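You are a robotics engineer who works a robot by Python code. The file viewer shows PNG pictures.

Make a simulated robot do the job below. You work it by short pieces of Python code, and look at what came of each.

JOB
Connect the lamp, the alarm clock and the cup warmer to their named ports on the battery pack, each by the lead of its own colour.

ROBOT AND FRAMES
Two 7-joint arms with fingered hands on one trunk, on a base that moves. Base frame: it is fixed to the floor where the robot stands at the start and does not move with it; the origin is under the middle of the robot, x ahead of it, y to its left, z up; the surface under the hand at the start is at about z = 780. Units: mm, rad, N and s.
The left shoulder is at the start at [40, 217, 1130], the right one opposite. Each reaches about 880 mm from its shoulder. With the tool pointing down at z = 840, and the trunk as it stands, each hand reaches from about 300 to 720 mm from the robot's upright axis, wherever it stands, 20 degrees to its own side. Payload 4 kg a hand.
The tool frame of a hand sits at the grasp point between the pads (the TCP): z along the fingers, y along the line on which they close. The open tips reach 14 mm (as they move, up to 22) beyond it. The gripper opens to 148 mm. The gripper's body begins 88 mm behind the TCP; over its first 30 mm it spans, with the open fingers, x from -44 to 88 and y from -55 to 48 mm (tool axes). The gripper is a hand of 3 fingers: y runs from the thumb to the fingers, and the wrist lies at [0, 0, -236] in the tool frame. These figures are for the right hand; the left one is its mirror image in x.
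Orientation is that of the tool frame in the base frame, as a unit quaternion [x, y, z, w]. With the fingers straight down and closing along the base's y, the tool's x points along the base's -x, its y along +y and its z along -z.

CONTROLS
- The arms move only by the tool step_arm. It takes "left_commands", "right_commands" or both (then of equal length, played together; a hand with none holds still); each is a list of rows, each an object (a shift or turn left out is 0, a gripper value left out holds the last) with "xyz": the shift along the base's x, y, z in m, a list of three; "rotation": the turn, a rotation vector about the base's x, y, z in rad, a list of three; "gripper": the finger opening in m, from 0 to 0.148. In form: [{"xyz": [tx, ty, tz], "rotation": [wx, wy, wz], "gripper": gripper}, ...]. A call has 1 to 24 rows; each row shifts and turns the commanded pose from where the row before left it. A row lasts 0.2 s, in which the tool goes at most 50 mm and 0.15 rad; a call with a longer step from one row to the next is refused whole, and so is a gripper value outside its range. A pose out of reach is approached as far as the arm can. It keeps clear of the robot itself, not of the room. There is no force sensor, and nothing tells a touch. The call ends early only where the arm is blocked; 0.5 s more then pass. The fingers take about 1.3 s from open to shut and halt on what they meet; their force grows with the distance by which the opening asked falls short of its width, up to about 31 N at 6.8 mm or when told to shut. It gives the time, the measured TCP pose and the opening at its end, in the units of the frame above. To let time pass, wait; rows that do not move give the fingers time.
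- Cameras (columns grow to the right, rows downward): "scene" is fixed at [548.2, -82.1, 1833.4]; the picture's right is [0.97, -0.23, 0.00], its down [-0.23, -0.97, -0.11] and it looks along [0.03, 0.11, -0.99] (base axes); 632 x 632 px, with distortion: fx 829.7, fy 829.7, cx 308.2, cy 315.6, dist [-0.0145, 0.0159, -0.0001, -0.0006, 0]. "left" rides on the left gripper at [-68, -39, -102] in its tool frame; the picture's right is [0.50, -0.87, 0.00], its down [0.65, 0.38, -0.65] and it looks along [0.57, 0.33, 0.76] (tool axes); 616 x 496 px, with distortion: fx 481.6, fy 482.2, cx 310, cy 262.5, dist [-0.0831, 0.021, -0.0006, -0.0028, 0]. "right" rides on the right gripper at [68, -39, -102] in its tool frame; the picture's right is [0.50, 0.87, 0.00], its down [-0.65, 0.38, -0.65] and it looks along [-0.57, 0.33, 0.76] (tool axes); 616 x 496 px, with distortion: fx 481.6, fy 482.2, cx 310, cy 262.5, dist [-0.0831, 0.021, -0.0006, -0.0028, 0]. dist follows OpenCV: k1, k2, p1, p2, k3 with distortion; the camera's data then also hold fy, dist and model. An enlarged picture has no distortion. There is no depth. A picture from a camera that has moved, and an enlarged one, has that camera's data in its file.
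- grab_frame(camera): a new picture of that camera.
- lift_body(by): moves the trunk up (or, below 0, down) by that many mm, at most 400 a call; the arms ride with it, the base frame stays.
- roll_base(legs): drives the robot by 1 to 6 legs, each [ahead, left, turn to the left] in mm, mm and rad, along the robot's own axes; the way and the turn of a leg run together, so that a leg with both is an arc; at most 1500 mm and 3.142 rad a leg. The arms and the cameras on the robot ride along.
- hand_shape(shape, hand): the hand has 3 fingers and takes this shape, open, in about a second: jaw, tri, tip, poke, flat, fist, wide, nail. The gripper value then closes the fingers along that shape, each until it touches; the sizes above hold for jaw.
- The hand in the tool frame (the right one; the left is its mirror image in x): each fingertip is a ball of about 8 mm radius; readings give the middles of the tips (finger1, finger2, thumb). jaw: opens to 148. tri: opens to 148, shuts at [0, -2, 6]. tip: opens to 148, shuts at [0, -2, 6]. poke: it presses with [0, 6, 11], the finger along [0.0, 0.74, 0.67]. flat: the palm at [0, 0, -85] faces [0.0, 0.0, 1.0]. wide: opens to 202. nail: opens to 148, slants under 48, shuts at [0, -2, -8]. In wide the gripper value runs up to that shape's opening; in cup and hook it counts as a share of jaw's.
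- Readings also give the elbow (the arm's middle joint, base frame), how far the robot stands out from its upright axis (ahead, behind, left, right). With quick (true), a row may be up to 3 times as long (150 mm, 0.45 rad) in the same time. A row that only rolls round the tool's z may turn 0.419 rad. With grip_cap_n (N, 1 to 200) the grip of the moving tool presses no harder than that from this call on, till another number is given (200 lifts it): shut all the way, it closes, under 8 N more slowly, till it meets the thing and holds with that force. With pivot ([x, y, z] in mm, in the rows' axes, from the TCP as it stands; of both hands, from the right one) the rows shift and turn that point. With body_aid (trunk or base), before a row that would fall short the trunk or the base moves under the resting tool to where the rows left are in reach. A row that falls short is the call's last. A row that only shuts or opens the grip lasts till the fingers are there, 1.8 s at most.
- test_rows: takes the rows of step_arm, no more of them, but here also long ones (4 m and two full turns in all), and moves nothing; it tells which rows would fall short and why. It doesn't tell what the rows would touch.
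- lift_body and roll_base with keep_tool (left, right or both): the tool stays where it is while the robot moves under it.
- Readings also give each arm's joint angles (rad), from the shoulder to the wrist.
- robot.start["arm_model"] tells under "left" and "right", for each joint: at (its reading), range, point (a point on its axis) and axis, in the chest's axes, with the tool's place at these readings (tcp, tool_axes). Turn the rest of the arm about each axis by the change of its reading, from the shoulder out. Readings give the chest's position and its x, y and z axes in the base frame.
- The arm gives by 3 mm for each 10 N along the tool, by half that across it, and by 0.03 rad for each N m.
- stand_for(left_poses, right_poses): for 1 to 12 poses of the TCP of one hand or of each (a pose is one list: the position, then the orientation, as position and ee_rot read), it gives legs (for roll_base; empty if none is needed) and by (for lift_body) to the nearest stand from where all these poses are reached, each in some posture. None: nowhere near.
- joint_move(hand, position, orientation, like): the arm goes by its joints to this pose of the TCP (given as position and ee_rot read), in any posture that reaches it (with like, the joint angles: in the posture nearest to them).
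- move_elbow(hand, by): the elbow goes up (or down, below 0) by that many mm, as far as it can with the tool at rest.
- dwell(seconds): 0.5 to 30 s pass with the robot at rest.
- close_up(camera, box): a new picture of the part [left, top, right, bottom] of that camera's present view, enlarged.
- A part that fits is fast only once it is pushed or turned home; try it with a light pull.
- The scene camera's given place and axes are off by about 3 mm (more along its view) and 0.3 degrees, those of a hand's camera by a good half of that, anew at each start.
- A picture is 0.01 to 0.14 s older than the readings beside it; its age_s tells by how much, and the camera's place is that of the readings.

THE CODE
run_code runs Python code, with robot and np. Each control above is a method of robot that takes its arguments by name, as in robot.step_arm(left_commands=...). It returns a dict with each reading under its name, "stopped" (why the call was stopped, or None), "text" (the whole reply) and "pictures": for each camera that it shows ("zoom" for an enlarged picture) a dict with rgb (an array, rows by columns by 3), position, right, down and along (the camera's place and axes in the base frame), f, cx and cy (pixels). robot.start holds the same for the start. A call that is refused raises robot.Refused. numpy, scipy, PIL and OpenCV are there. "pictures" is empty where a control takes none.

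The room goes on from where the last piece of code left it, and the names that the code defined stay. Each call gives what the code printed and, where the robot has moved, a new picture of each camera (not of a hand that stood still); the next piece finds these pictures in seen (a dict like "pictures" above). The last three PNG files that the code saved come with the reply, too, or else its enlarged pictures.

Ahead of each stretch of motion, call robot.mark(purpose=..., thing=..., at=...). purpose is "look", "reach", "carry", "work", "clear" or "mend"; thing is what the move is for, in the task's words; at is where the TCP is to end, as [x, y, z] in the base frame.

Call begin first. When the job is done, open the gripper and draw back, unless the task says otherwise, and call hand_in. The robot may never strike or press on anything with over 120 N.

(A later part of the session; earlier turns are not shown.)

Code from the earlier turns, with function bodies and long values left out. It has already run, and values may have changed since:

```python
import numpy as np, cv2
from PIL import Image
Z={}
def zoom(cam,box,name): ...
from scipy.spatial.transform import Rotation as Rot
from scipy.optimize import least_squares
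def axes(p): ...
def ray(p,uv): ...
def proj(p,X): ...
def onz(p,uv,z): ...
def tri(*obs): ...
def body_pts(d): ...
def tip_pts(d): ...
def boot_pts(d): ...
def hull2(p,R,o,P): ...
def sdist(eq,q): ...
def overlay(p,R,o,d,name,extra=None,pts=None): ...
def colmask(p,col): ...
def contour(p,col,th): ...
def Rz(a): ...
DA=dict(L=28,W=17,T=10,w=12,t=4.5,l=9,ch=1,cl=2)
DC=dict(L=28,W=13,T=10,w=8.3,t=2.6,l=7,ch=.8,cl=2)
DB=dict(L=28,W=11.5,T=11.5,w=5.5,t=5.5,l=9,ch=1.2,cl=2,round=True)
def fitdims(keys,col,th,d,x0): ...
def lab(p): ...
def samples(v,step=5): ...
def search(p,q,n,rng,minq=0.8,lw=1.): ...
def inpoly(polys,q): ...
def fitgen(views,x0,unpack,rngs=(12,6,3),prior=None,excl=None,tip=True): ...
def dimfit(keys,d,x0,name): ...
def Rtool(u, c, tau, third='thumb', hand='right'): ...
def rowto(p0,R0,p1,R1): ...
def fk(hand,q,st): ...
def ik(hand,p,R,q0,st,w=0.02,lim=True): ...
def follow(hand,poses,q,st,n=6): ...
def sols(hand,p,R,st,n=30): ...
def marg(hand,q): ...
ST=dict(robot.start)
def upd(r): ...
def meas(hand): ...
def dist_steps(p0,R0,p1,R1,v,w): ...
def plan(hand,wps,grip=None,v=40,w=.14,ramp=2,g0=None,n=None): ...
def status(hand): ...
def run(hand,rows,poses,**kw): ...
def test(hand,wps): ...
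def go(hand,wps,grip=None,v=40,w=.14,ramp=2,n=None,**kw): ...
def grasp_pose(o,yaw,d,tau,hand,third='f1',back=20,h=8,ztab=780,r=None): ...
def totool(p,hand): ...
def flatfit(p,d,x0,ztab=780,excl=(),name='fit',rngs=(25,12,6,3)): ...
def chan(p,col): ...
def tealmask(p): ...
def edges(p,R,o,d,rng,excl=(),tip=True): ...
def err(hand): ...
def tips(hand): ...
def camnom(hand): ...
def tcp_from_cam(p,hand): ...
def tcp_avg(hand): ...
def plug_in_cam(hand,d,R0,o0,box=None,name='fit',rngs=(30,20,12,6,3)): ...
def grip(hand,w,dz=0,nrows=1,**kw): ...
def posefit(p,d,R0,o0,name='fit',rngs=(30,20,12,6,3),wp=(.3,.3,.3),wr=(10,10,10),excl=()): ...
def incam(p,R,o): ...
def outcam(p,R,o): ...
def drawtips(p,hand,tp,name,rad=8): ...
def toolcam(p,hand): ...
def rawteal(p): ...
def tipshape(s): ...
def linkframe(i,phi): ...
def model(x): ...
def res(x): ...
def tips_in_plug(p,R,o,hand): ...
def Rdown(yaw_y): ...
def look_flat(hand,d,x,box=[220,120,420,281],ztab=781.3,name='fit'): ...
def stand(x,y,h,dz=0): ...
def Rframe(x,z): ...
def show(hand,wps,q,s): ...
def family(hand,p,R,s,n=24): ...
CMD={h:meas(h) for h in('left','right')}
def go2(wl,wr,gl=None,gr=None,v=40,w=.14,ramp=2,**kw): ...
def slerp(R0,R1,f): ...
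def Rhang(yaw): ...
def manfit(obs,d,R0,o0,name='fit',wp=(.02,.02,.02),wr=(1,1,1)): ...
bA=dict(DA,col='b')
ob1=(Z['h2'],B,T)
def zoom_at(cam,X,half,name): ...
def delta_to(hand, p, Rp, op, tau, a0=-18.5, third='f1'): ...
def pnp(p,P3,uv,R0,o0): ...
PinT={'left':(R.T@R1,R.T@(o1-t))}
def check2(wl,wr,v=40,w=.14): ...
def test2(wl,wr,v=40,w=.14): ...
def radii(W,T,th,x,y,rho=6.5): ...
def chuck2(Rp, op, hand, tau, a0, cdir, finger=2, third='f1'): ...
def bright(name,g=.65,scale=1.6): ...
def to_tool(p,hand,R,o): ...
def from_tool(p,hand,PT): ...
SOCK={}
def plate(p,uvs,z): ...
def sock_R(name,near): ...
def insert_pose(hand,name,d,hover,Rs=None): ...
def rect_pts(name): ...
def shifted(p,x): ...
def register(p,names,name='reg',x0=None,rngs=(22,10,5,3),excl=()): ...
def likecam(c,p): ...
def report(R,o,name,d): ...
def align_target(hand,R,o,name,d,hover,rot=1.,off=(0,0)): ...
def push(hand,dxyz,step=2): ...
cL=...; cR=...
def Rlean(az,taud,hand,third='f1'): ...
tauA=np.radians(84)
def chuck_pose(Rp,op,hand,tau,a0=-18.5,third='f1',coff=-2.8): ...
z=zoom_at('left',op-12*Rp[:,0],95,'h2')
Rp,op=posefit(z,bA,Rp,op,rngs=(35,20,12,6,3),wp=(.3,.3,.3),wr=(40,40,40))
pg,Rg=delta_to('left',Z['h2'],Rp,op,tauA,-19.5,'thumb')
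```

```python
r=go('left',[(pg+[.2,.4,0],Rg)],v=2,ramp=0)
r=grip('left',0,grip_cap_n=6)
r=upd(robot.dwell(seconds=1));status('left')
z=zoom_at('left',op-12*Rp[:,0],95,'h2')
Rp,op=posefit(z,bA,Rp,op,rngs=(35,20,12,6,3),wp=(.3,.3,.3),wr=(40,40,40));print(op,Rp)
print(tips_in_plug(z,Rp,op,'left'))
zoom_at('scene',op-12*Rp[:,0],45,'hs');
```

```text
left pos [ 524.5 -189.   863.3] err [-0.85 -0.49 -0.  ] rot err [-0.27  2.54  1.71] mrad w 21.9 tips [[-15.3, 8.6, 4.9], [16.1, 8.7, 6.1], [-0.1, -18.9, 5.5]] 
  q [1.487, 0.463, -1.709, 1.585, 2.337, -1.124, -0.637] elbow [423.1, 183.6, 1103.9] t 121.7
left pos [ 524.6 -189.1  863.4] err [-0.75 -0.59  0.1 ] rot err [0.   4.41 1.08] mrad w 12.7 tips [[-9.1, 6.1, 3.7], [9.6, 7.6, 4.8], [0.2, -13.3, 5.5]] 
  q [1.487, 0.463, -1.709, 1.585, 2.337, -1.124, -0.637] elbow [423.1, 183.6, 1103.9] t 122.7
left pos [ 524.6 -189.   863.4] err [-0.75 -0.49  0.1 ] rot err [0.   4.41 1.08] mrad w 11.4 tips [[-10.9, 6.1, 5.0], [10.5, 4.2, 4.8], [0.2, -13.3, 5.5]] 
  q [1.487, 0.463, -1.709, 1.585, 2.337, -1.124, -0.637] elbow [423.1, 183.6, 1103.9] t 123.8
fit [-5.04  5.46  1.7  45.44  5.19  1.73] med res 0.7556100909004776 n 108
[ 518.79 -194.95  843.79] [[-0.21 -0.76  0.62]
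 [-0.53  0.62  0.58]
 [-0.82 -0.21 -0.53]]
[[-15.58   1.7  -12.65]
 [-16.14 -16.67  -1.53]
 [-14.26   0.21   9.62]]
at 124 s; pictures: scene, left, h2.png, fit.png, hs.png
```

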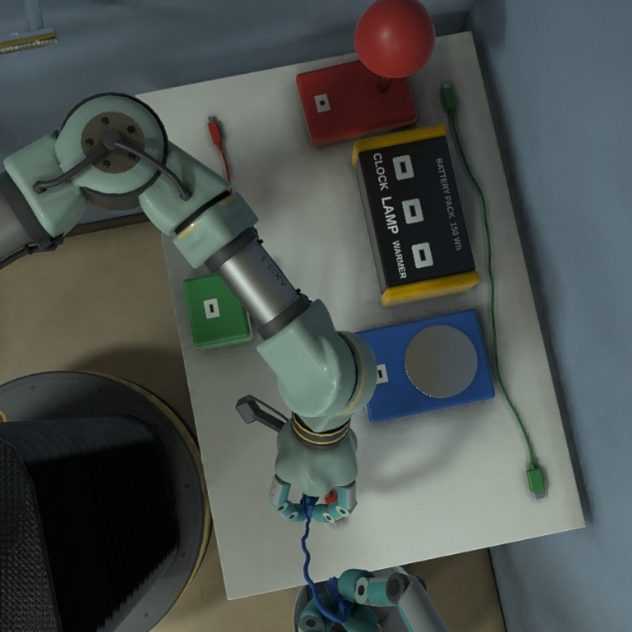

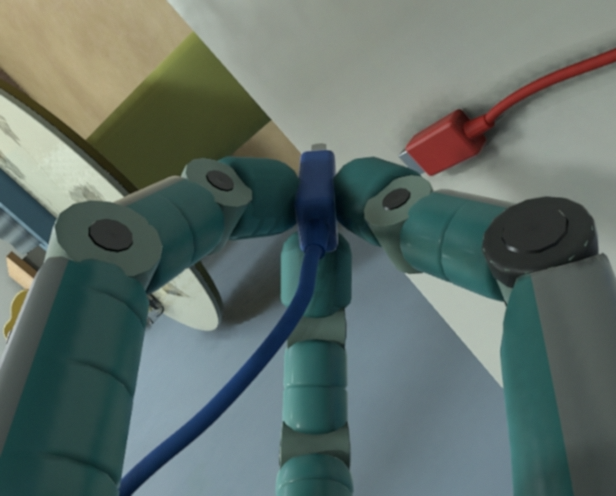

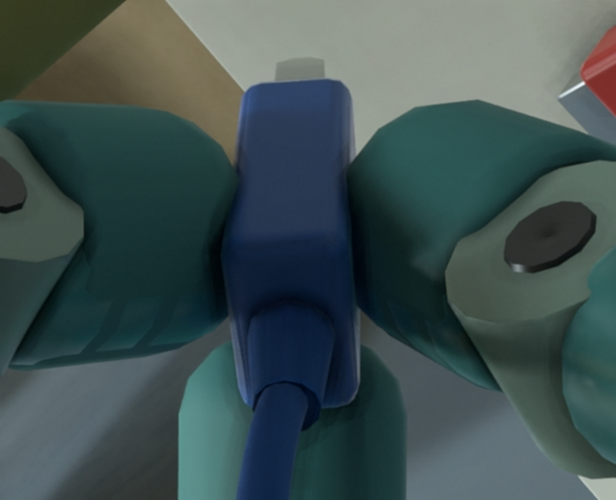

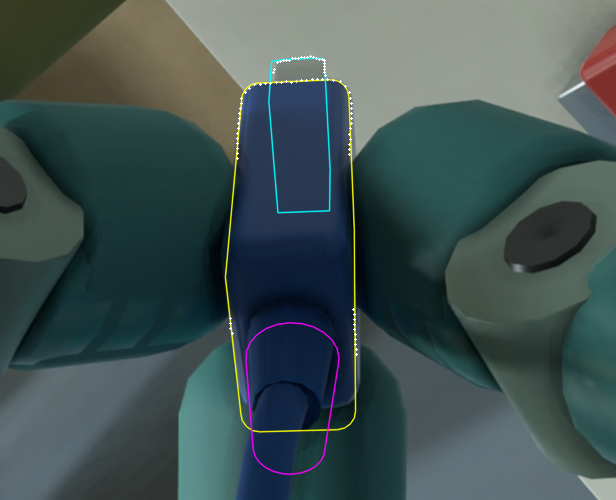

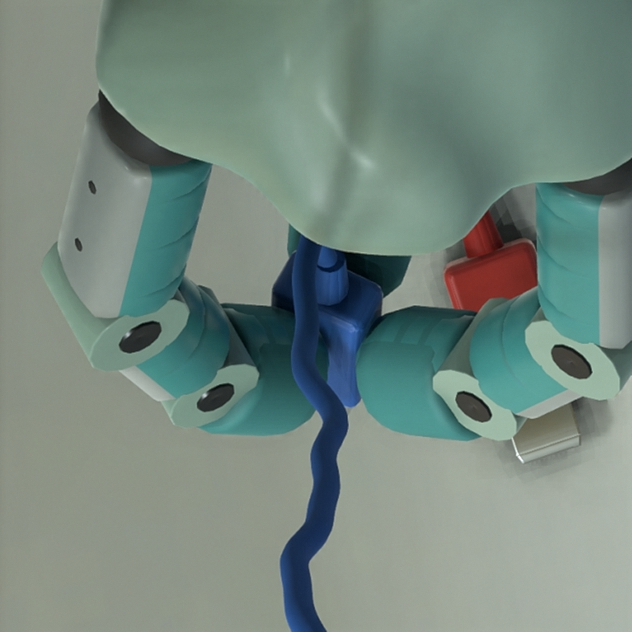

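```python
z0=Z['h2']
r=grip('left',0,grip_cap_n=12);r=upd(robot.dwell(seconds=.7));status('left')
zoom('left',[225,125,415,278],'h3');
B=[(255,83),(300,81),(335,81),(241,100),(237,150),(224,245),(232,330),(240,390),(350,100),(355,150),(357,310),(360,385),(345,404),(325,406)]
T=[(278,62),(300,58),(322,60),(276,75),(325,75)]
Rp,op=manfit([(z0,B,T)],bA,Rp,op,wr=(5,5,5));print(tips_in_plug(z0,Rp,op,'left'))
PinT['left']=to_tool(z0,'left',Rp,op);print(PinT['left'])
overlay(Z['h3'],*from_tool(Z['h3'],'left',PinT['left']),bA,'fit2');
```

```text
left pos [ 524.6 -189.   863.4] err [-0.75 -0.49  0.1 ] rot err [0.   4.41 1.08] mrad w 12.5 tips [[-9.7, 6.0, 5.0], [8.5, 3.4, 3.9], [-0.7, -13.6, 5.2]] 
  q [1.487, 0.463, -1.709, 1.585, 2.337, -1.124, -0.637] elbow [423.1, 183.6, 1103.9] t 124.4
left pos [ 524.6 -189.   863.4] err [-0.75 -0.49  0.1 ] rot err [0.   4.41 1.08] mrad w 11.9 tips [[-9.7, 6.0, 5.0], [8.5, 3.4, 3.9], [-0.7, -13.6, 5.2]] 
  q [1.487, 0.463, -1.709, 1.585, 2.337, -1.124, -0.637] elbow [423.1, 183.6, 1103.9] t 125.1
h3 (500, 616, 3) {'position': array([489.4, -79.9, 921.4]), 'right': array([ 0.66,  0.51, -0.54]), 'down': array([ 0.67, -0.1 ,  0.73]), 'along': array([ 0.32, -0.85, -0.41]), 'f': 1546.2, 'cx': 274.4, 'cy': 448.1, 'age_s': 0.032}
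o [ 520.14 -199.64  839.92] axis [-0.17 -0.53 -0.83] c [ 0.59  0.62 -0.52] yaw c deg 46.6 rms 2.16 sd [0.86 0.5  0.11 1.18 0.64 1.42]
[[-21.39   3.82 -11.49]
 [-22.07 -11.86  -1.86]
 [-19.77   3.28  10.01]]
(array([[ 0.01, -0.92,  0.39],
       [-0.07, -0.39, -0.92],
       [ 1.  , -0.01, -0.07]]), array([-1.38, -4.45, 25.63]))
at 125 s; pictures: scene, h3.png, fit.png, fit2.png
```

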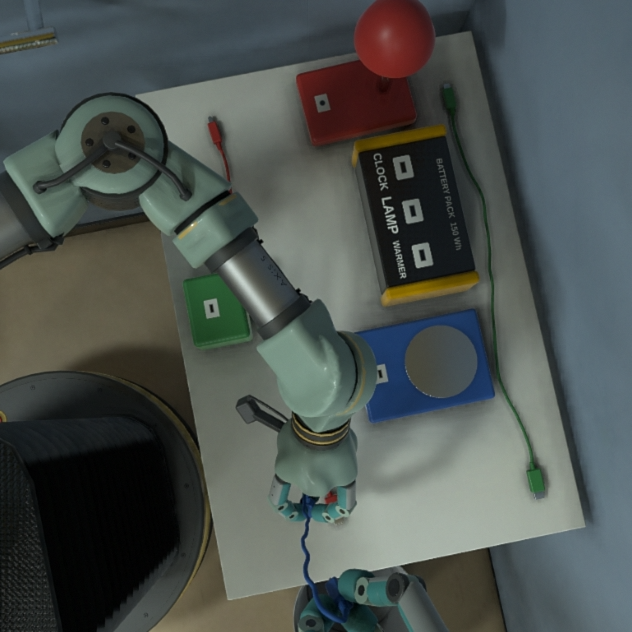

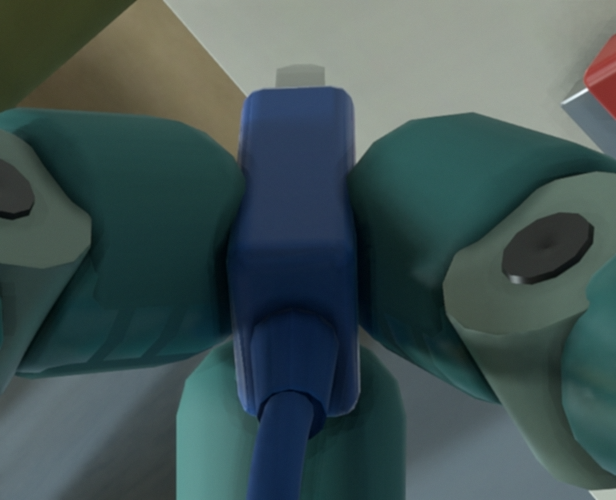

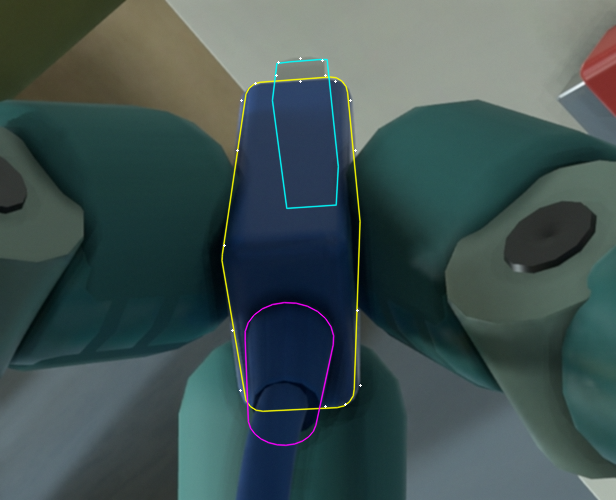

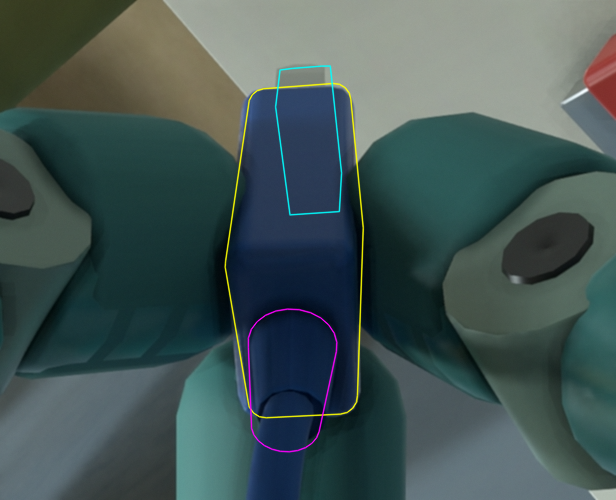

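```python
sets=[(ob1[0],ob1[1],ob1[2],Rhang(np.radians(188)),[587,-27,818.6]),
(Z['h4'],[(290,80),(320,87),(360,119),(400,172),(450,241),(478,280),(470,316),(452,337),(372,419),(335,417),(295,388),(250,318),(205,247),(192,196),(225,148),(262,94)],[(242,41),(270,54),(285,72),(174,147),(190,175),(205,92)],Rhang(np.radians(188)),[584.4,-24.3,819.8]),
(Z['h5'],[(285,83),(325,91),(360,130),(400,191),(440,252),(458,280),(450,316),(435,337),(360,417),(320,415),(280,380),(240,305),(205,240),(198,192),(225,147),(255,97)],[(247,45),(275,55),(292,76),(189,146),(202,172),(215,97)],Rhang(np.radians(188)),[584.1,-22.9,818.6]),
(Z['h1'],[(235,125),(215,138),(160,190),(110,235),(107,255),(150,305),(220,385),(280,451),(300,453),(330,428),(400,370),(424,342),(420,322),(395,290),(330,217),(270,147)],[(145,71),(162,77),(190,106),(215,133),(105,107),(66,146),(70,168),(95,195),(115,217)],Rframe([-.58,.19,-.79],[-.78,.16,.61]),[594.9,-36.85,842.5]),
(z0,B,T,Rp,op)]
def resd(x):
    d=dict(bA,L=28,W=x[0],T=x[1],r=x[2],w=x[3],t=x[4],l=x[5],ch=x[6],cl=x[7]);out=[[(x[7]-1.8)*2,(x[6]-1)*2]]
    for i,(p,B_,T_,R0,o0) in enumerate(sets):
        y=x[8+6*i:14+6*i];R=R0@Rot.from_rotvec(y[3:]/100).as_matrix();o=np.array(o0)+y[:3]
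        out+=[sdist(hull2(p,R,o,body_pts(d))[1],np.array(B_,float)),sdist(hull2(p,R,o,tip_pts(d))[1],np.array(T_,float))]
    return np.concatenate(out)
f=least_squares(resd,np.r_[17,9.8,1.5,12,4.6,9,1,1.8,np.zeros(30)],loss='soft_l1');print(f.x[:8],np.sqrt((f.fun**2).mean()))
```

```text
[17.14  9.87  1.96 12.09  4.11  9.23  1.11  1.39] 1.0932625339870952
at 125 s; pictures: none, as the robot has not moved
```

```python
DA.update(L=28,W=17.05,T=9.9,r=2,w=12,t=4.3,l=9.2,ch=1.1,cl=1.4);DC.update(L=28,W=13.05,T=9.9,r=2,w=8.4,t=2.5,l=6.8,ch=.7,cl=1.3);DB.update(L=28,W=12.05,T=9.8,r=2,l=9.5)
bA=dict(DA,col='b');bC=dict(DC,col='b')
B=[(258,90),(300,88),(335,88),(242,105),(239,150),(228,255),(233,335),(239,395),(351,105),(355,155),(358,315),(360,392),(347,412),(330,415)]
T=[(279,68),(300,65),(322,67),(276,82),(325,82)]
Rp,op=manfit([(Z['h3'],B,T)],bA,Rp,op,wr=(5,5,5));print(tips_in_plug(Z['h3'],Rp,op,'left'))
PinT['left']=to_tool(Z['h3'],'left',Rp,op);print(PinT['left'])
pL,RLi=insert_pose('left','WARMER',DA,12);print(pL,RLi)
wl=[([620,-20,950],slerp(CMD['left'][1],RLi,.55)),(pL+[-10,-5,25],RLi),(pL,RLi)]
Rob=Rlean(187,63,'right');pob=np.array([650,-120,912.])
wr=[([570,-230,1080],slerp(CMD['right'][1],Rob,.5)),(pob,Rob)]
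c,A=camnom('right');cam=dict(seen['right'],position=pob+Rob@c,right=Rob@A[0],down=Rob@A[1],along=Rob@A[2]);print('port pixel',proj(cam,[SOCK['WARMER'],SOCK['WARMER']+[0,0,35]]),cam['position'])
show('left',wl,ST['left_joint angles'],ST);show('right',wr,ST['right_joint angles'],ST);check2(wl,wr);test2(wl,wr)
```

```text
o [ 519.61 -198.55  841.42] axis [-0.17 -0.56 -0.81] c [ 0.62  0.57 -0.53] yaw c deg 42.6 rms 0.75 sd [0.67 0.35 0.07 0.94 0.44 1.19]
[[-19.38   1.98 -11.79]
 [-19.98 -13.18  -1.35]
 [-18.39   2.62   9.75]]
(array([[ 0.02, -0.9 ,  0.44],
       [-0.03, -0.44, -0.9 ],
       [ 1.  ,  0.01, -0.04]]), array([-2.24, -4.25, 23.92]))
[720.52  63.2  900.17] [[ 0.42 -0.91 -0.04]
 [-0.91 -0.42  0.01]
 [-0.02  0.03 -1.  ]]
port pixel [[366.88 366.79]
 [348.18 414.73]] [ 577.46 -197.19  985.  ]
   [620 -20 950] q [ 1.7   0.46 -1.71  1.11  2.63 -1.88 -1.11] e 0.0 elbow [ 422.11  181.96 1175.36] marg 0.24
   [710.52  58.2  925.17] q [ 1.64  0.25 -1.69  0.55  2.34 -1.97 -1.77] e 0.0 elbow [ 444.64  108.7  1155.83] marg 0.52
   [720.52  63.2  900.17] q [ 1.59  0.15 -1.68  0.3   2.3  -1.94 -1.94] e 0.0 elbow [ 449.76   71.28 1137.05] marg 0.26
   [ 570 -230 1080] q [ 1.7   0.61 -1.28  1.76 -1.9   1.63  0.68] e 0.0 elbow [ 396.9  -572.43 1185.53] marg 0.75
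   [ 650. -120.  912.] q [ 1.52  0.11 -1.53  1.45 -2.6   1.73  1.76] e 0.0 elbow [ 450.74 -396.41 1116.73] marg 0.26
rows 16 tcp dist [413. 400. 376. 342. 310. 283. 261. 246. 240. 226. 219. 213. 210. 208. 207. 200. 197.] 
min arm gap 196.64251872919874 max left elbow y 188.01842437464984 ik err [0. 0.] margins [0.24 0.26]
['every row is in reach']
at 125 s; pictures: scene, fit.png
```

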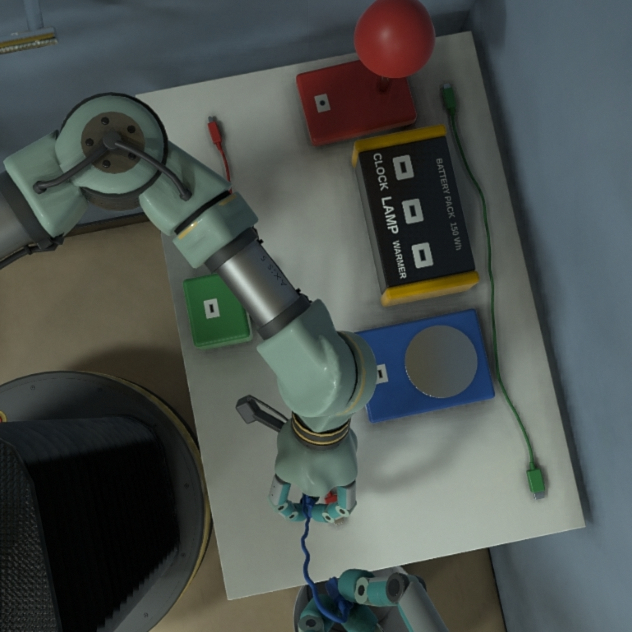

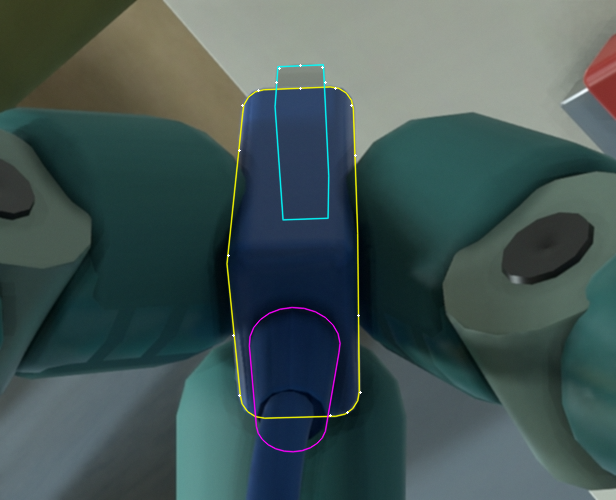

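```python
def roll(legs,**kw):
    r=upd(robot.roll_base(legs=legs,**kw))
    for h in CMD:CMD[h]=(tcp_avg(h),meas(h)[1])
    print('base',ST['robot x, y, heading'],r['stopped']);return r
robot.mark(purpose='carry',thing="blue lead's large plug to the WARMER port",at=[float(a) for a in pL-[0,0,21]])
roll([[52,0,0]])
Rob=Rlean(183,63,'right');pob=np.array([650,-120,912.])
wl=[([640,-20,950],slerp(CMD['left'][1],RLi,.55)),(pL+[-10,-5,22],RLi),(pL,RLi)]
wr=[([610,-230,1080],slerp(CMD['right'][1],Rob,.5)),(pob,Rob)]
check2(wl,wr)
def views(port,names,half=52,boxL=[225,105,415,258]):
    global cR,cL
    zoom_at('right',SOCK[port]+[0,10,14],half,'m1');cR=register(Z['m1'],names,None)
    p=robot.close_up(camera='left',box=[60,0,560,402])['pictures']['zoom'];Z['m2']=p;cL=register(p,['WARMER','LAMP','CLOCK'],'regL')
    Z['m3']=likecam(cL,robot.close_up(camera='left',box=boxL)['pictures']['zoom'])
if test2(wl,wr):
    r=go2(wl,wr,v=32,w=.13)
    views('WARMER',['WARMER','LAMP'])
    Re,oe=from_tool(Z['m3'],'left',PinT['left']);report(Re,oe,'WARMER',DA)
    Image.fromarray(np.hstack([overlay(cR,Re,oe,bA,None),overlay(Z['m3'],Re,oe,bA,None)])).save('fit.png')
```

```text
base [97.7, -171.3, 0.003] None
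rows 17 tcp dist [414. 402. 379. 347. 317. 290. 268. 251. 241. 232. 223. 216. 211. 207. 205. 204. 199. 197.] 
min arm gap 196.6575893123434 max left elbow y 209.02688934624553 ik err [0. 0.] margins [0.27 0.19]
['every row is in reach']
left pos [721.   63.2 899.8] err [ 0.48  0.   -0.37] rot err [-0.97  5.85  1.97] mrad w 11.6 tips [[-9.7, 6.0, 5.0], [9.0, 4.1, 4.8], [-0.7, -13.6, 5.2]] 
  q [1.628, 0.469, -1.676, 1.045, 2.276, -1.899, -1.531] elbow [477.6, 184.4, 1150.0] t 132.0
right pos [ 651.6 -119.3  911. ] err [ 1.6  0.7 -1. ] rot err [ 2.63 -5.49  0.42] mrad w 9.2 tips [[8.3, 5.4, 3.8], [-9.8, 7.4, 6.4], [0.1, -12.0, 5.8]] 
  q [1.607, 0.126, -1.648, 1.679, -2.574, 1.772, 2.042] elbow [505.1, -403.0, 1143.3] t 132.0
reg [ 4.64  3.92 -0.44  1.47  2.97  1.28] n 128 med 1.4825713386596622
reg [-0.25  1.05 -1.37  0.24  0.04 -0.67] n 46 med 0.7499422777700404
tip - socket [ 0.82  0.91 10.96] rot needed deg [-0.04 -0.22 -0.03]
at 132 s; pictures: scene, right, left, m1.png, regL.png, fit.png
```

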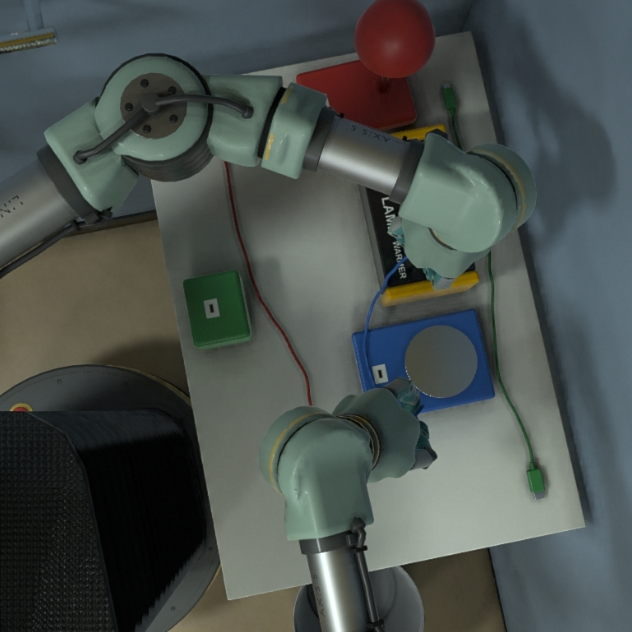

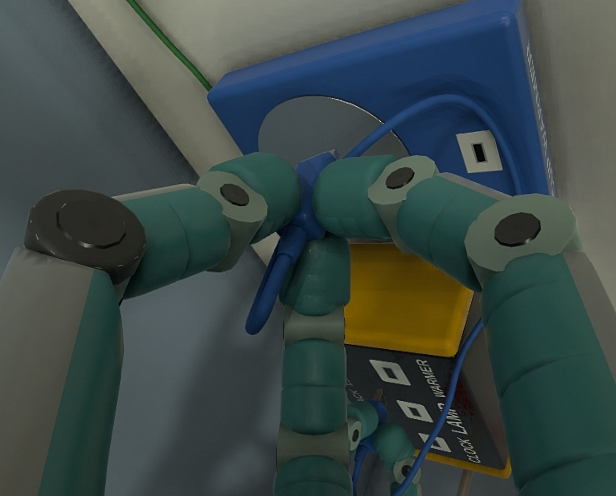

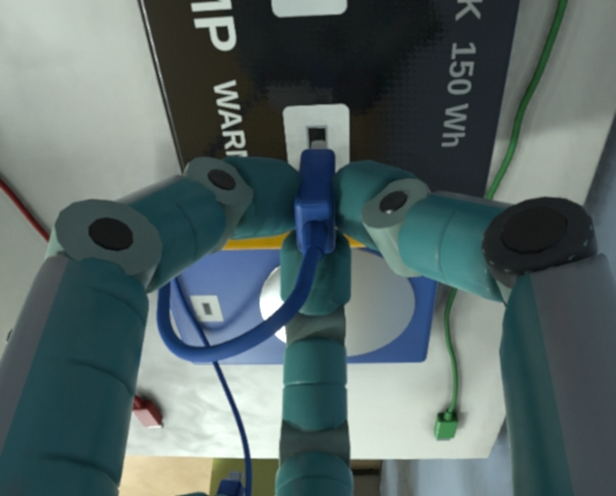

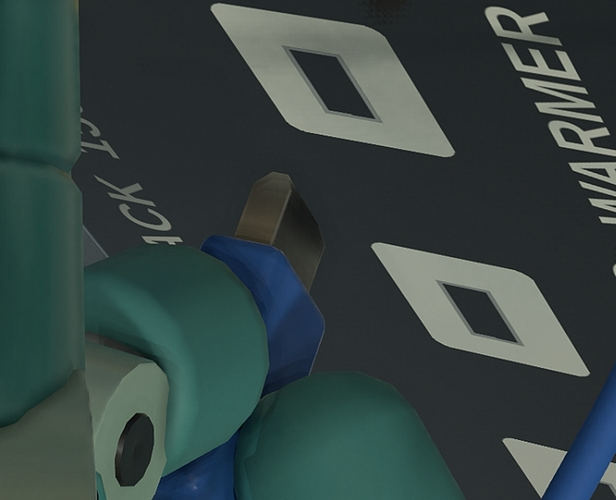

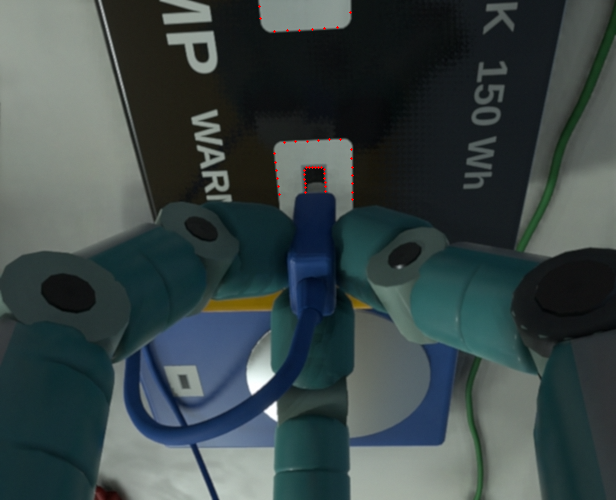

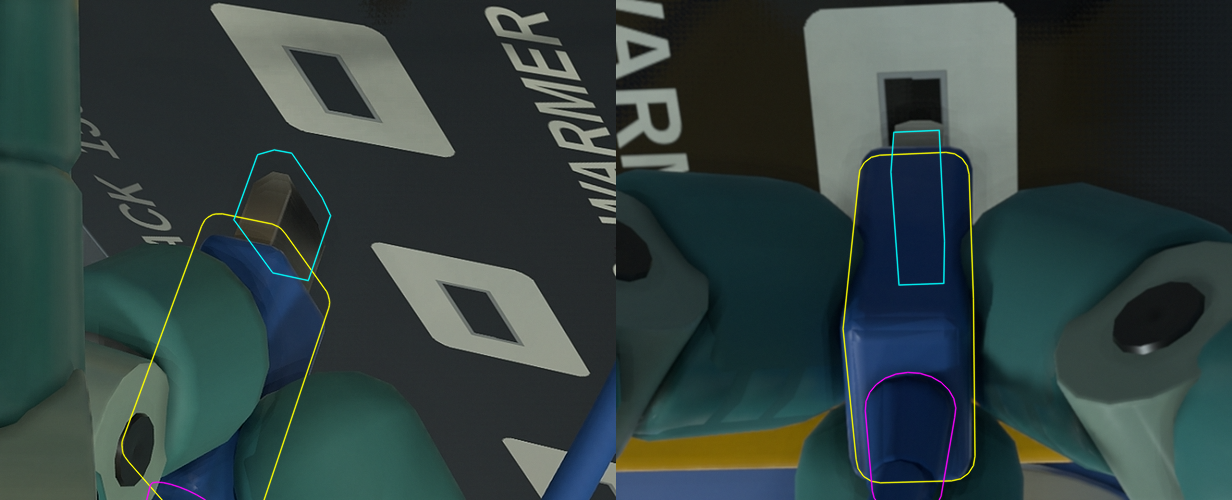

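```python
B1=[(205,243),(215,236),(245,240),(275,248),(300,283),(323,320),(322,340),(311,370)]
T1=[(272,173),(288,175),(255,184),(238,228),(303,203),(323,243),(313,282)]
B3=[(262,149),(300,148),(340,148),(243,165),(238,220),(226,330),(232,410),(236,462),(354,165),(357,220),(358,400),(359,460),(345,478)]
T3=[(281,124),(302,121),(323,123),(277,140),(326,140)]
R1,o1=manfit([(cR,B1,T1),(Z['m3'],B3,T3)],bA,Re,oe);report(R1,o1,'WARMER',DA)
Ra,oa=manfit([(Z['m3'],B3,T3)],bA,Re,oe,name='fit2');report(Ra,oa,'WARMER',DA)
Image.fromarray(Z['m3']['rgb']).save('m3.png')
```

```text
o [723.68  69.79 877.12] axis [ 0.    0.02 -1.  ] c [ 1.   -0.05  0.  ] yaw c deg -2.8 rms 1.1 sd [0.06 0.05 0.04 0.6  0.25 0.74]
tip - socket [ 1.13  2.75 12.92] rot needed deg [-1.2   0.11  1.1 ]
o [723.68  69.79 877.13] axis [ 0.    0.01 -1.  ] c [ 1.   -0.04  0.  ] yaw c deg -2.5 rms 0.77 sd [0.72 0.37 0.06 0.82 0.36 0.89]
tip - socket [ 1.12  2.7  12.93] rot needed deg [-0.82  0.09  0.8 ]
at 132 s; pictures: fit.png, fit2.png, m3.png
```

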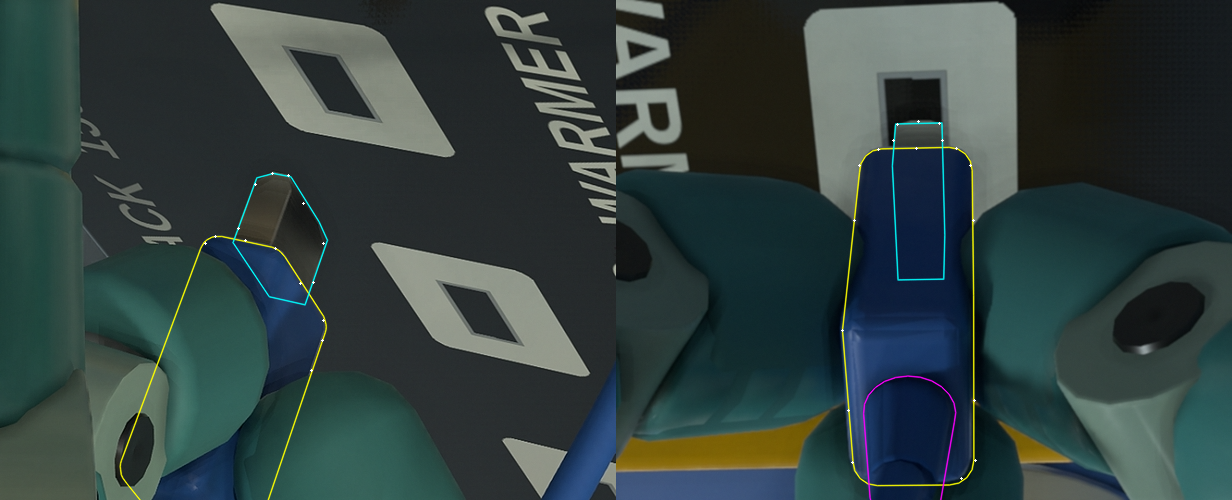

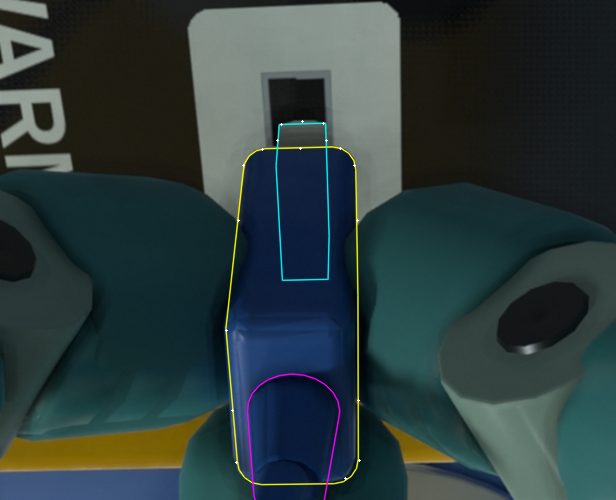

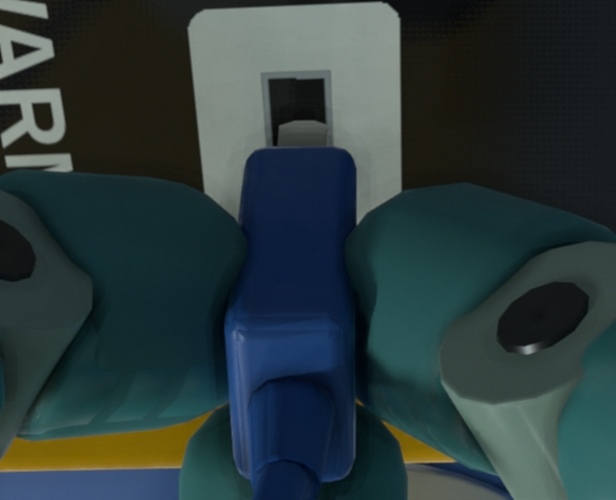

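```python
PinT['left']=to_tool(Z['m3'],'left',R1,o1)
p_,R_,Re,oe=align_target('left',R1,o1,'WARMER',DA,2)
robot.mark(purpose='work',thing="blue lead's large plug into the WARMER port",at=[float(a) for a in p_-[0,0,12]])
r=go('left',[(p_,R_)],v=5,ramp=1)
def check_left():
    views('WARMER',['WARMER','LAMP'])
    Re,oe=from_tool(Z['m3'],'left',PinT['left']);report(Re,oe,'WARMER',DA)
    Image.fromarray(np.vstack([np.hstack([Z['m1']['rgb'],Z['m3']['rgb']]),np.hstack([overlay(cR,Re,oe,bA,None),overlay(Z['m3'],Re,oe,bA,None)])])).save('fit.png');return Re,oe
Re,oe=check_left()
```

```text
left pos [719.9  60.  888.9] err [ 0.33 -1.06 -0.5 ] rot err [-1.31 -3.72 -2.43] mrad w 11.7 tips [[-9.7, 6.0, 5.0], [9.0, 4.1, 4.8], [-0.7, -13.6, 5.2]] 
  q [1.606, 0.48, -1.667, 1.059, 2.257, -1.864, -1.527] elbow [470.6, 188.8, 1142.1] t 133.3
reg [ 4.88  4.11 -0.1   0.98  4.12  0.41] n 93 med 1.3855276210474021
reg [-0.92  0.88 -0.04 -0.16  0.34  0.03] n 36 med 0.7137439576114238
tip - socket [-0.17  0.04  1.91] rot needed deg [-0.03  0.16  0.11]
at 133 s; pictures: scene, left, m1.png, regL.png, fit.png
```

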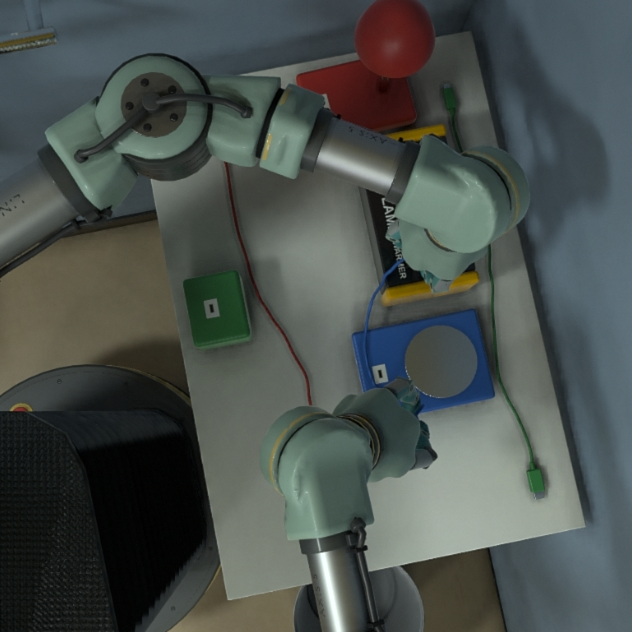

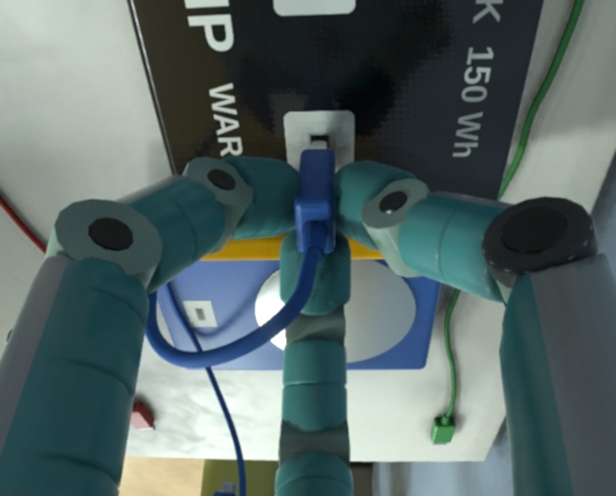

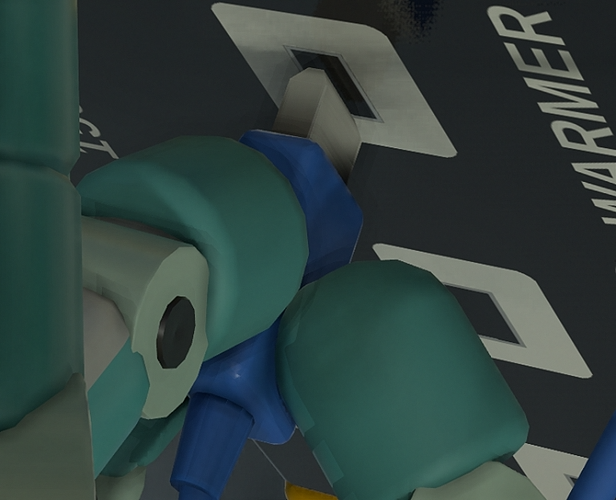

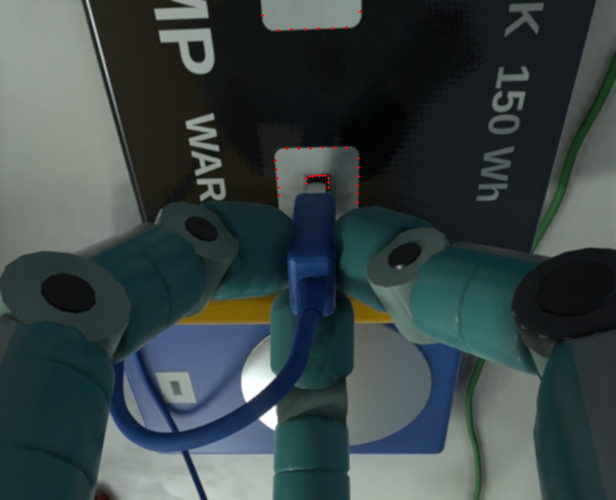

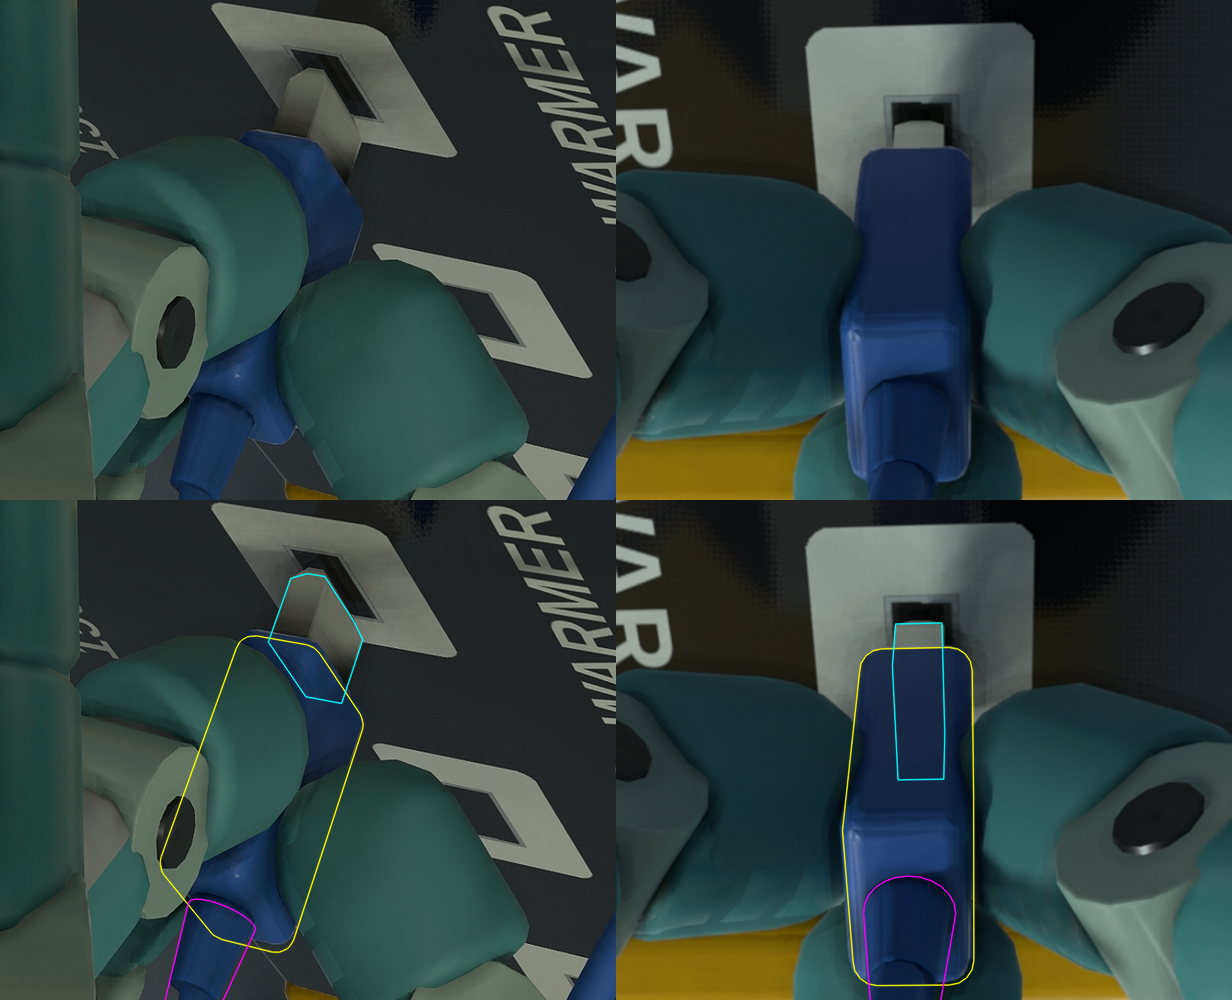

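```python
r=push('left',np.array([.15,0,-6]))
Re,oe=check_left()
```

```text
left pos [719.5  61.2 886. ] err [-0.22  0.14  2.6 ] rot err [-1.31 -3.72 -2.43] mrad w 11.6 tips [[-9.7, 6.0, 5.0], [7.8, 4.7, 4.3], [-0.6, -12.0, 5.0]] 
  q [1.597, 0.48, -1.663, 1.056, 2.246, -1.857, -1.534] elbow [473.4, 188.9, 1139.0] t 134.6
reg [ 4.04  3.55 -0.19  1.85  2.55 -0.38] n 66 med 1.2249222308444025
reg [-0.99  1.91  0.17 -0.46  0.41  0.54] n 31 med 0.7272144910133619
tip - socket [ 0.02  0.55 -1.78] rot needed deg [-0.11  0.17  0.16]
at 135 s; pictures: scene, left, m1.png, regL.png, fit.png
```

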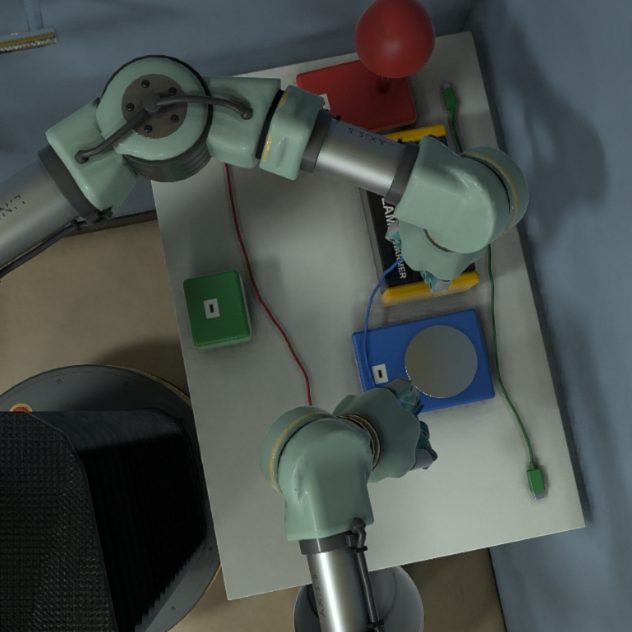

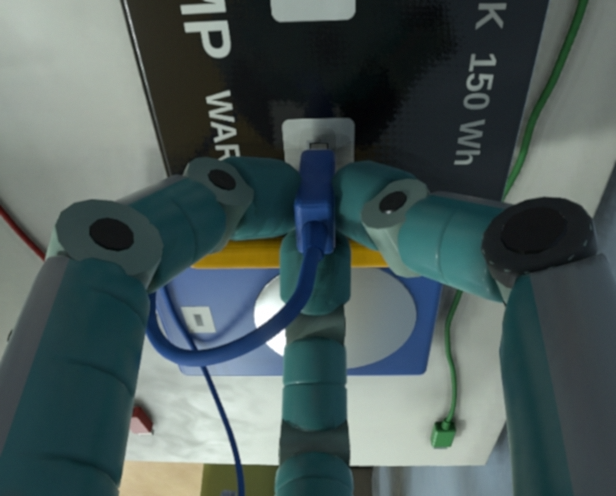

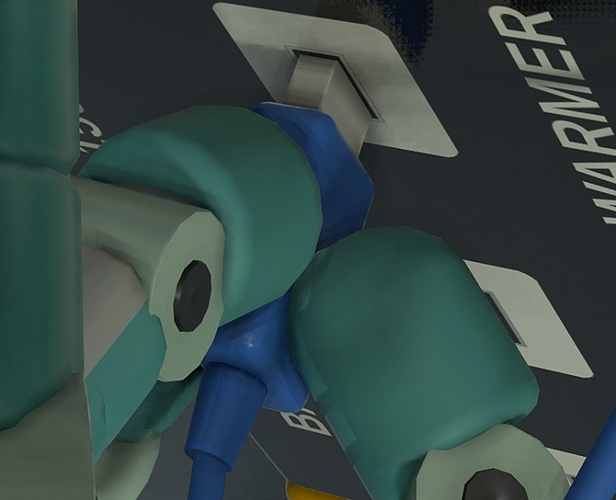

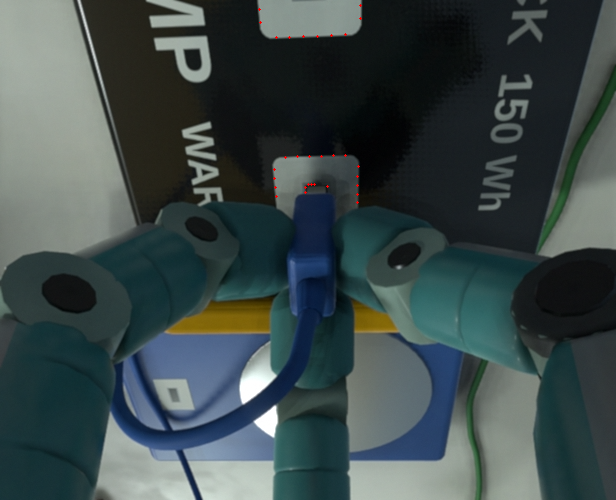

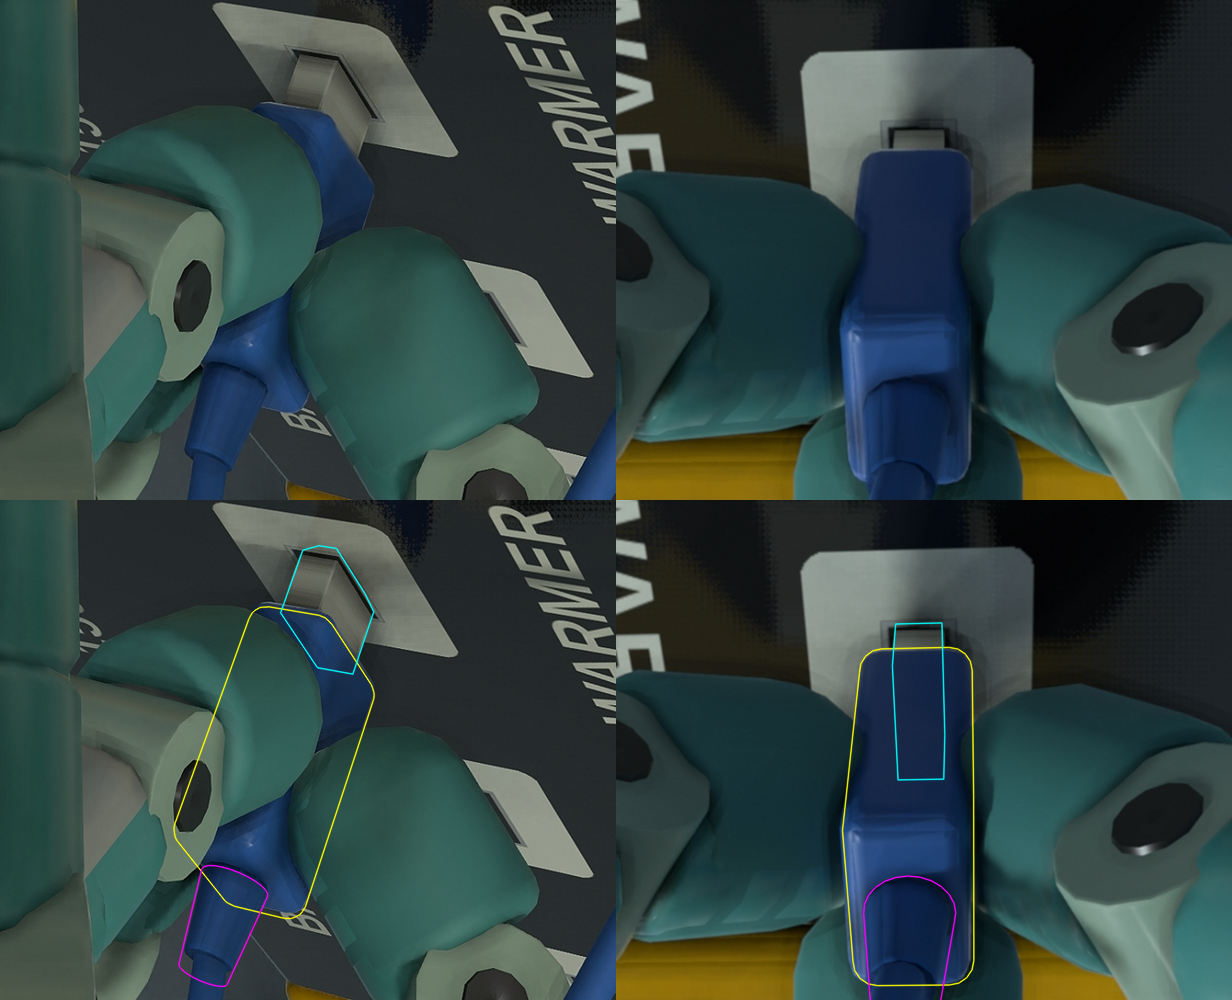

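```python
def side(hand,port,cam,names,half=52,x0=None,d=None,tgt=(0,10,14)):
    zoom_at(cam,SOCK[port]+tgt,half,'m1');return Z['m1']
r=push('left',np.array([0,0,-5]),step=1.5)
print(tcp_avg('left')-CMD['left'][0])
Re,oe=check_left()
```

```text
left pos [719.9  61.7 881.8] err [0.18 0.64 3.4 ] rot err [-0.22 -2.   -0.77] mrad w 11.9 tips [[-9.7, 6.0, 5.0], [7.8, 4.7, 4.3], [-0.6, -12.0, 5.0]] 
  q [1.592, 0.48, -1.662, 1.056, 2.239, -1.852, -1.538] elbow [472.7, 188.1, 1137.0] t 135.7
[ 0.47 -0.21  3.49]
reg [ 3.74  3.6  -0.33  2.66  2.61 -1.58] n 57 med 1.0752250475054752
reg [-0.03  2.12 -0.24  0.   -0.04  0.19] n 24 med 0.7207309204635222
tip - socket [ 0.13  0.24 -4.59] rot needed deg [-0.1   0.26  0.06]
at 136 s; pictures: scene, m1.png, regL.png, fit.png
```

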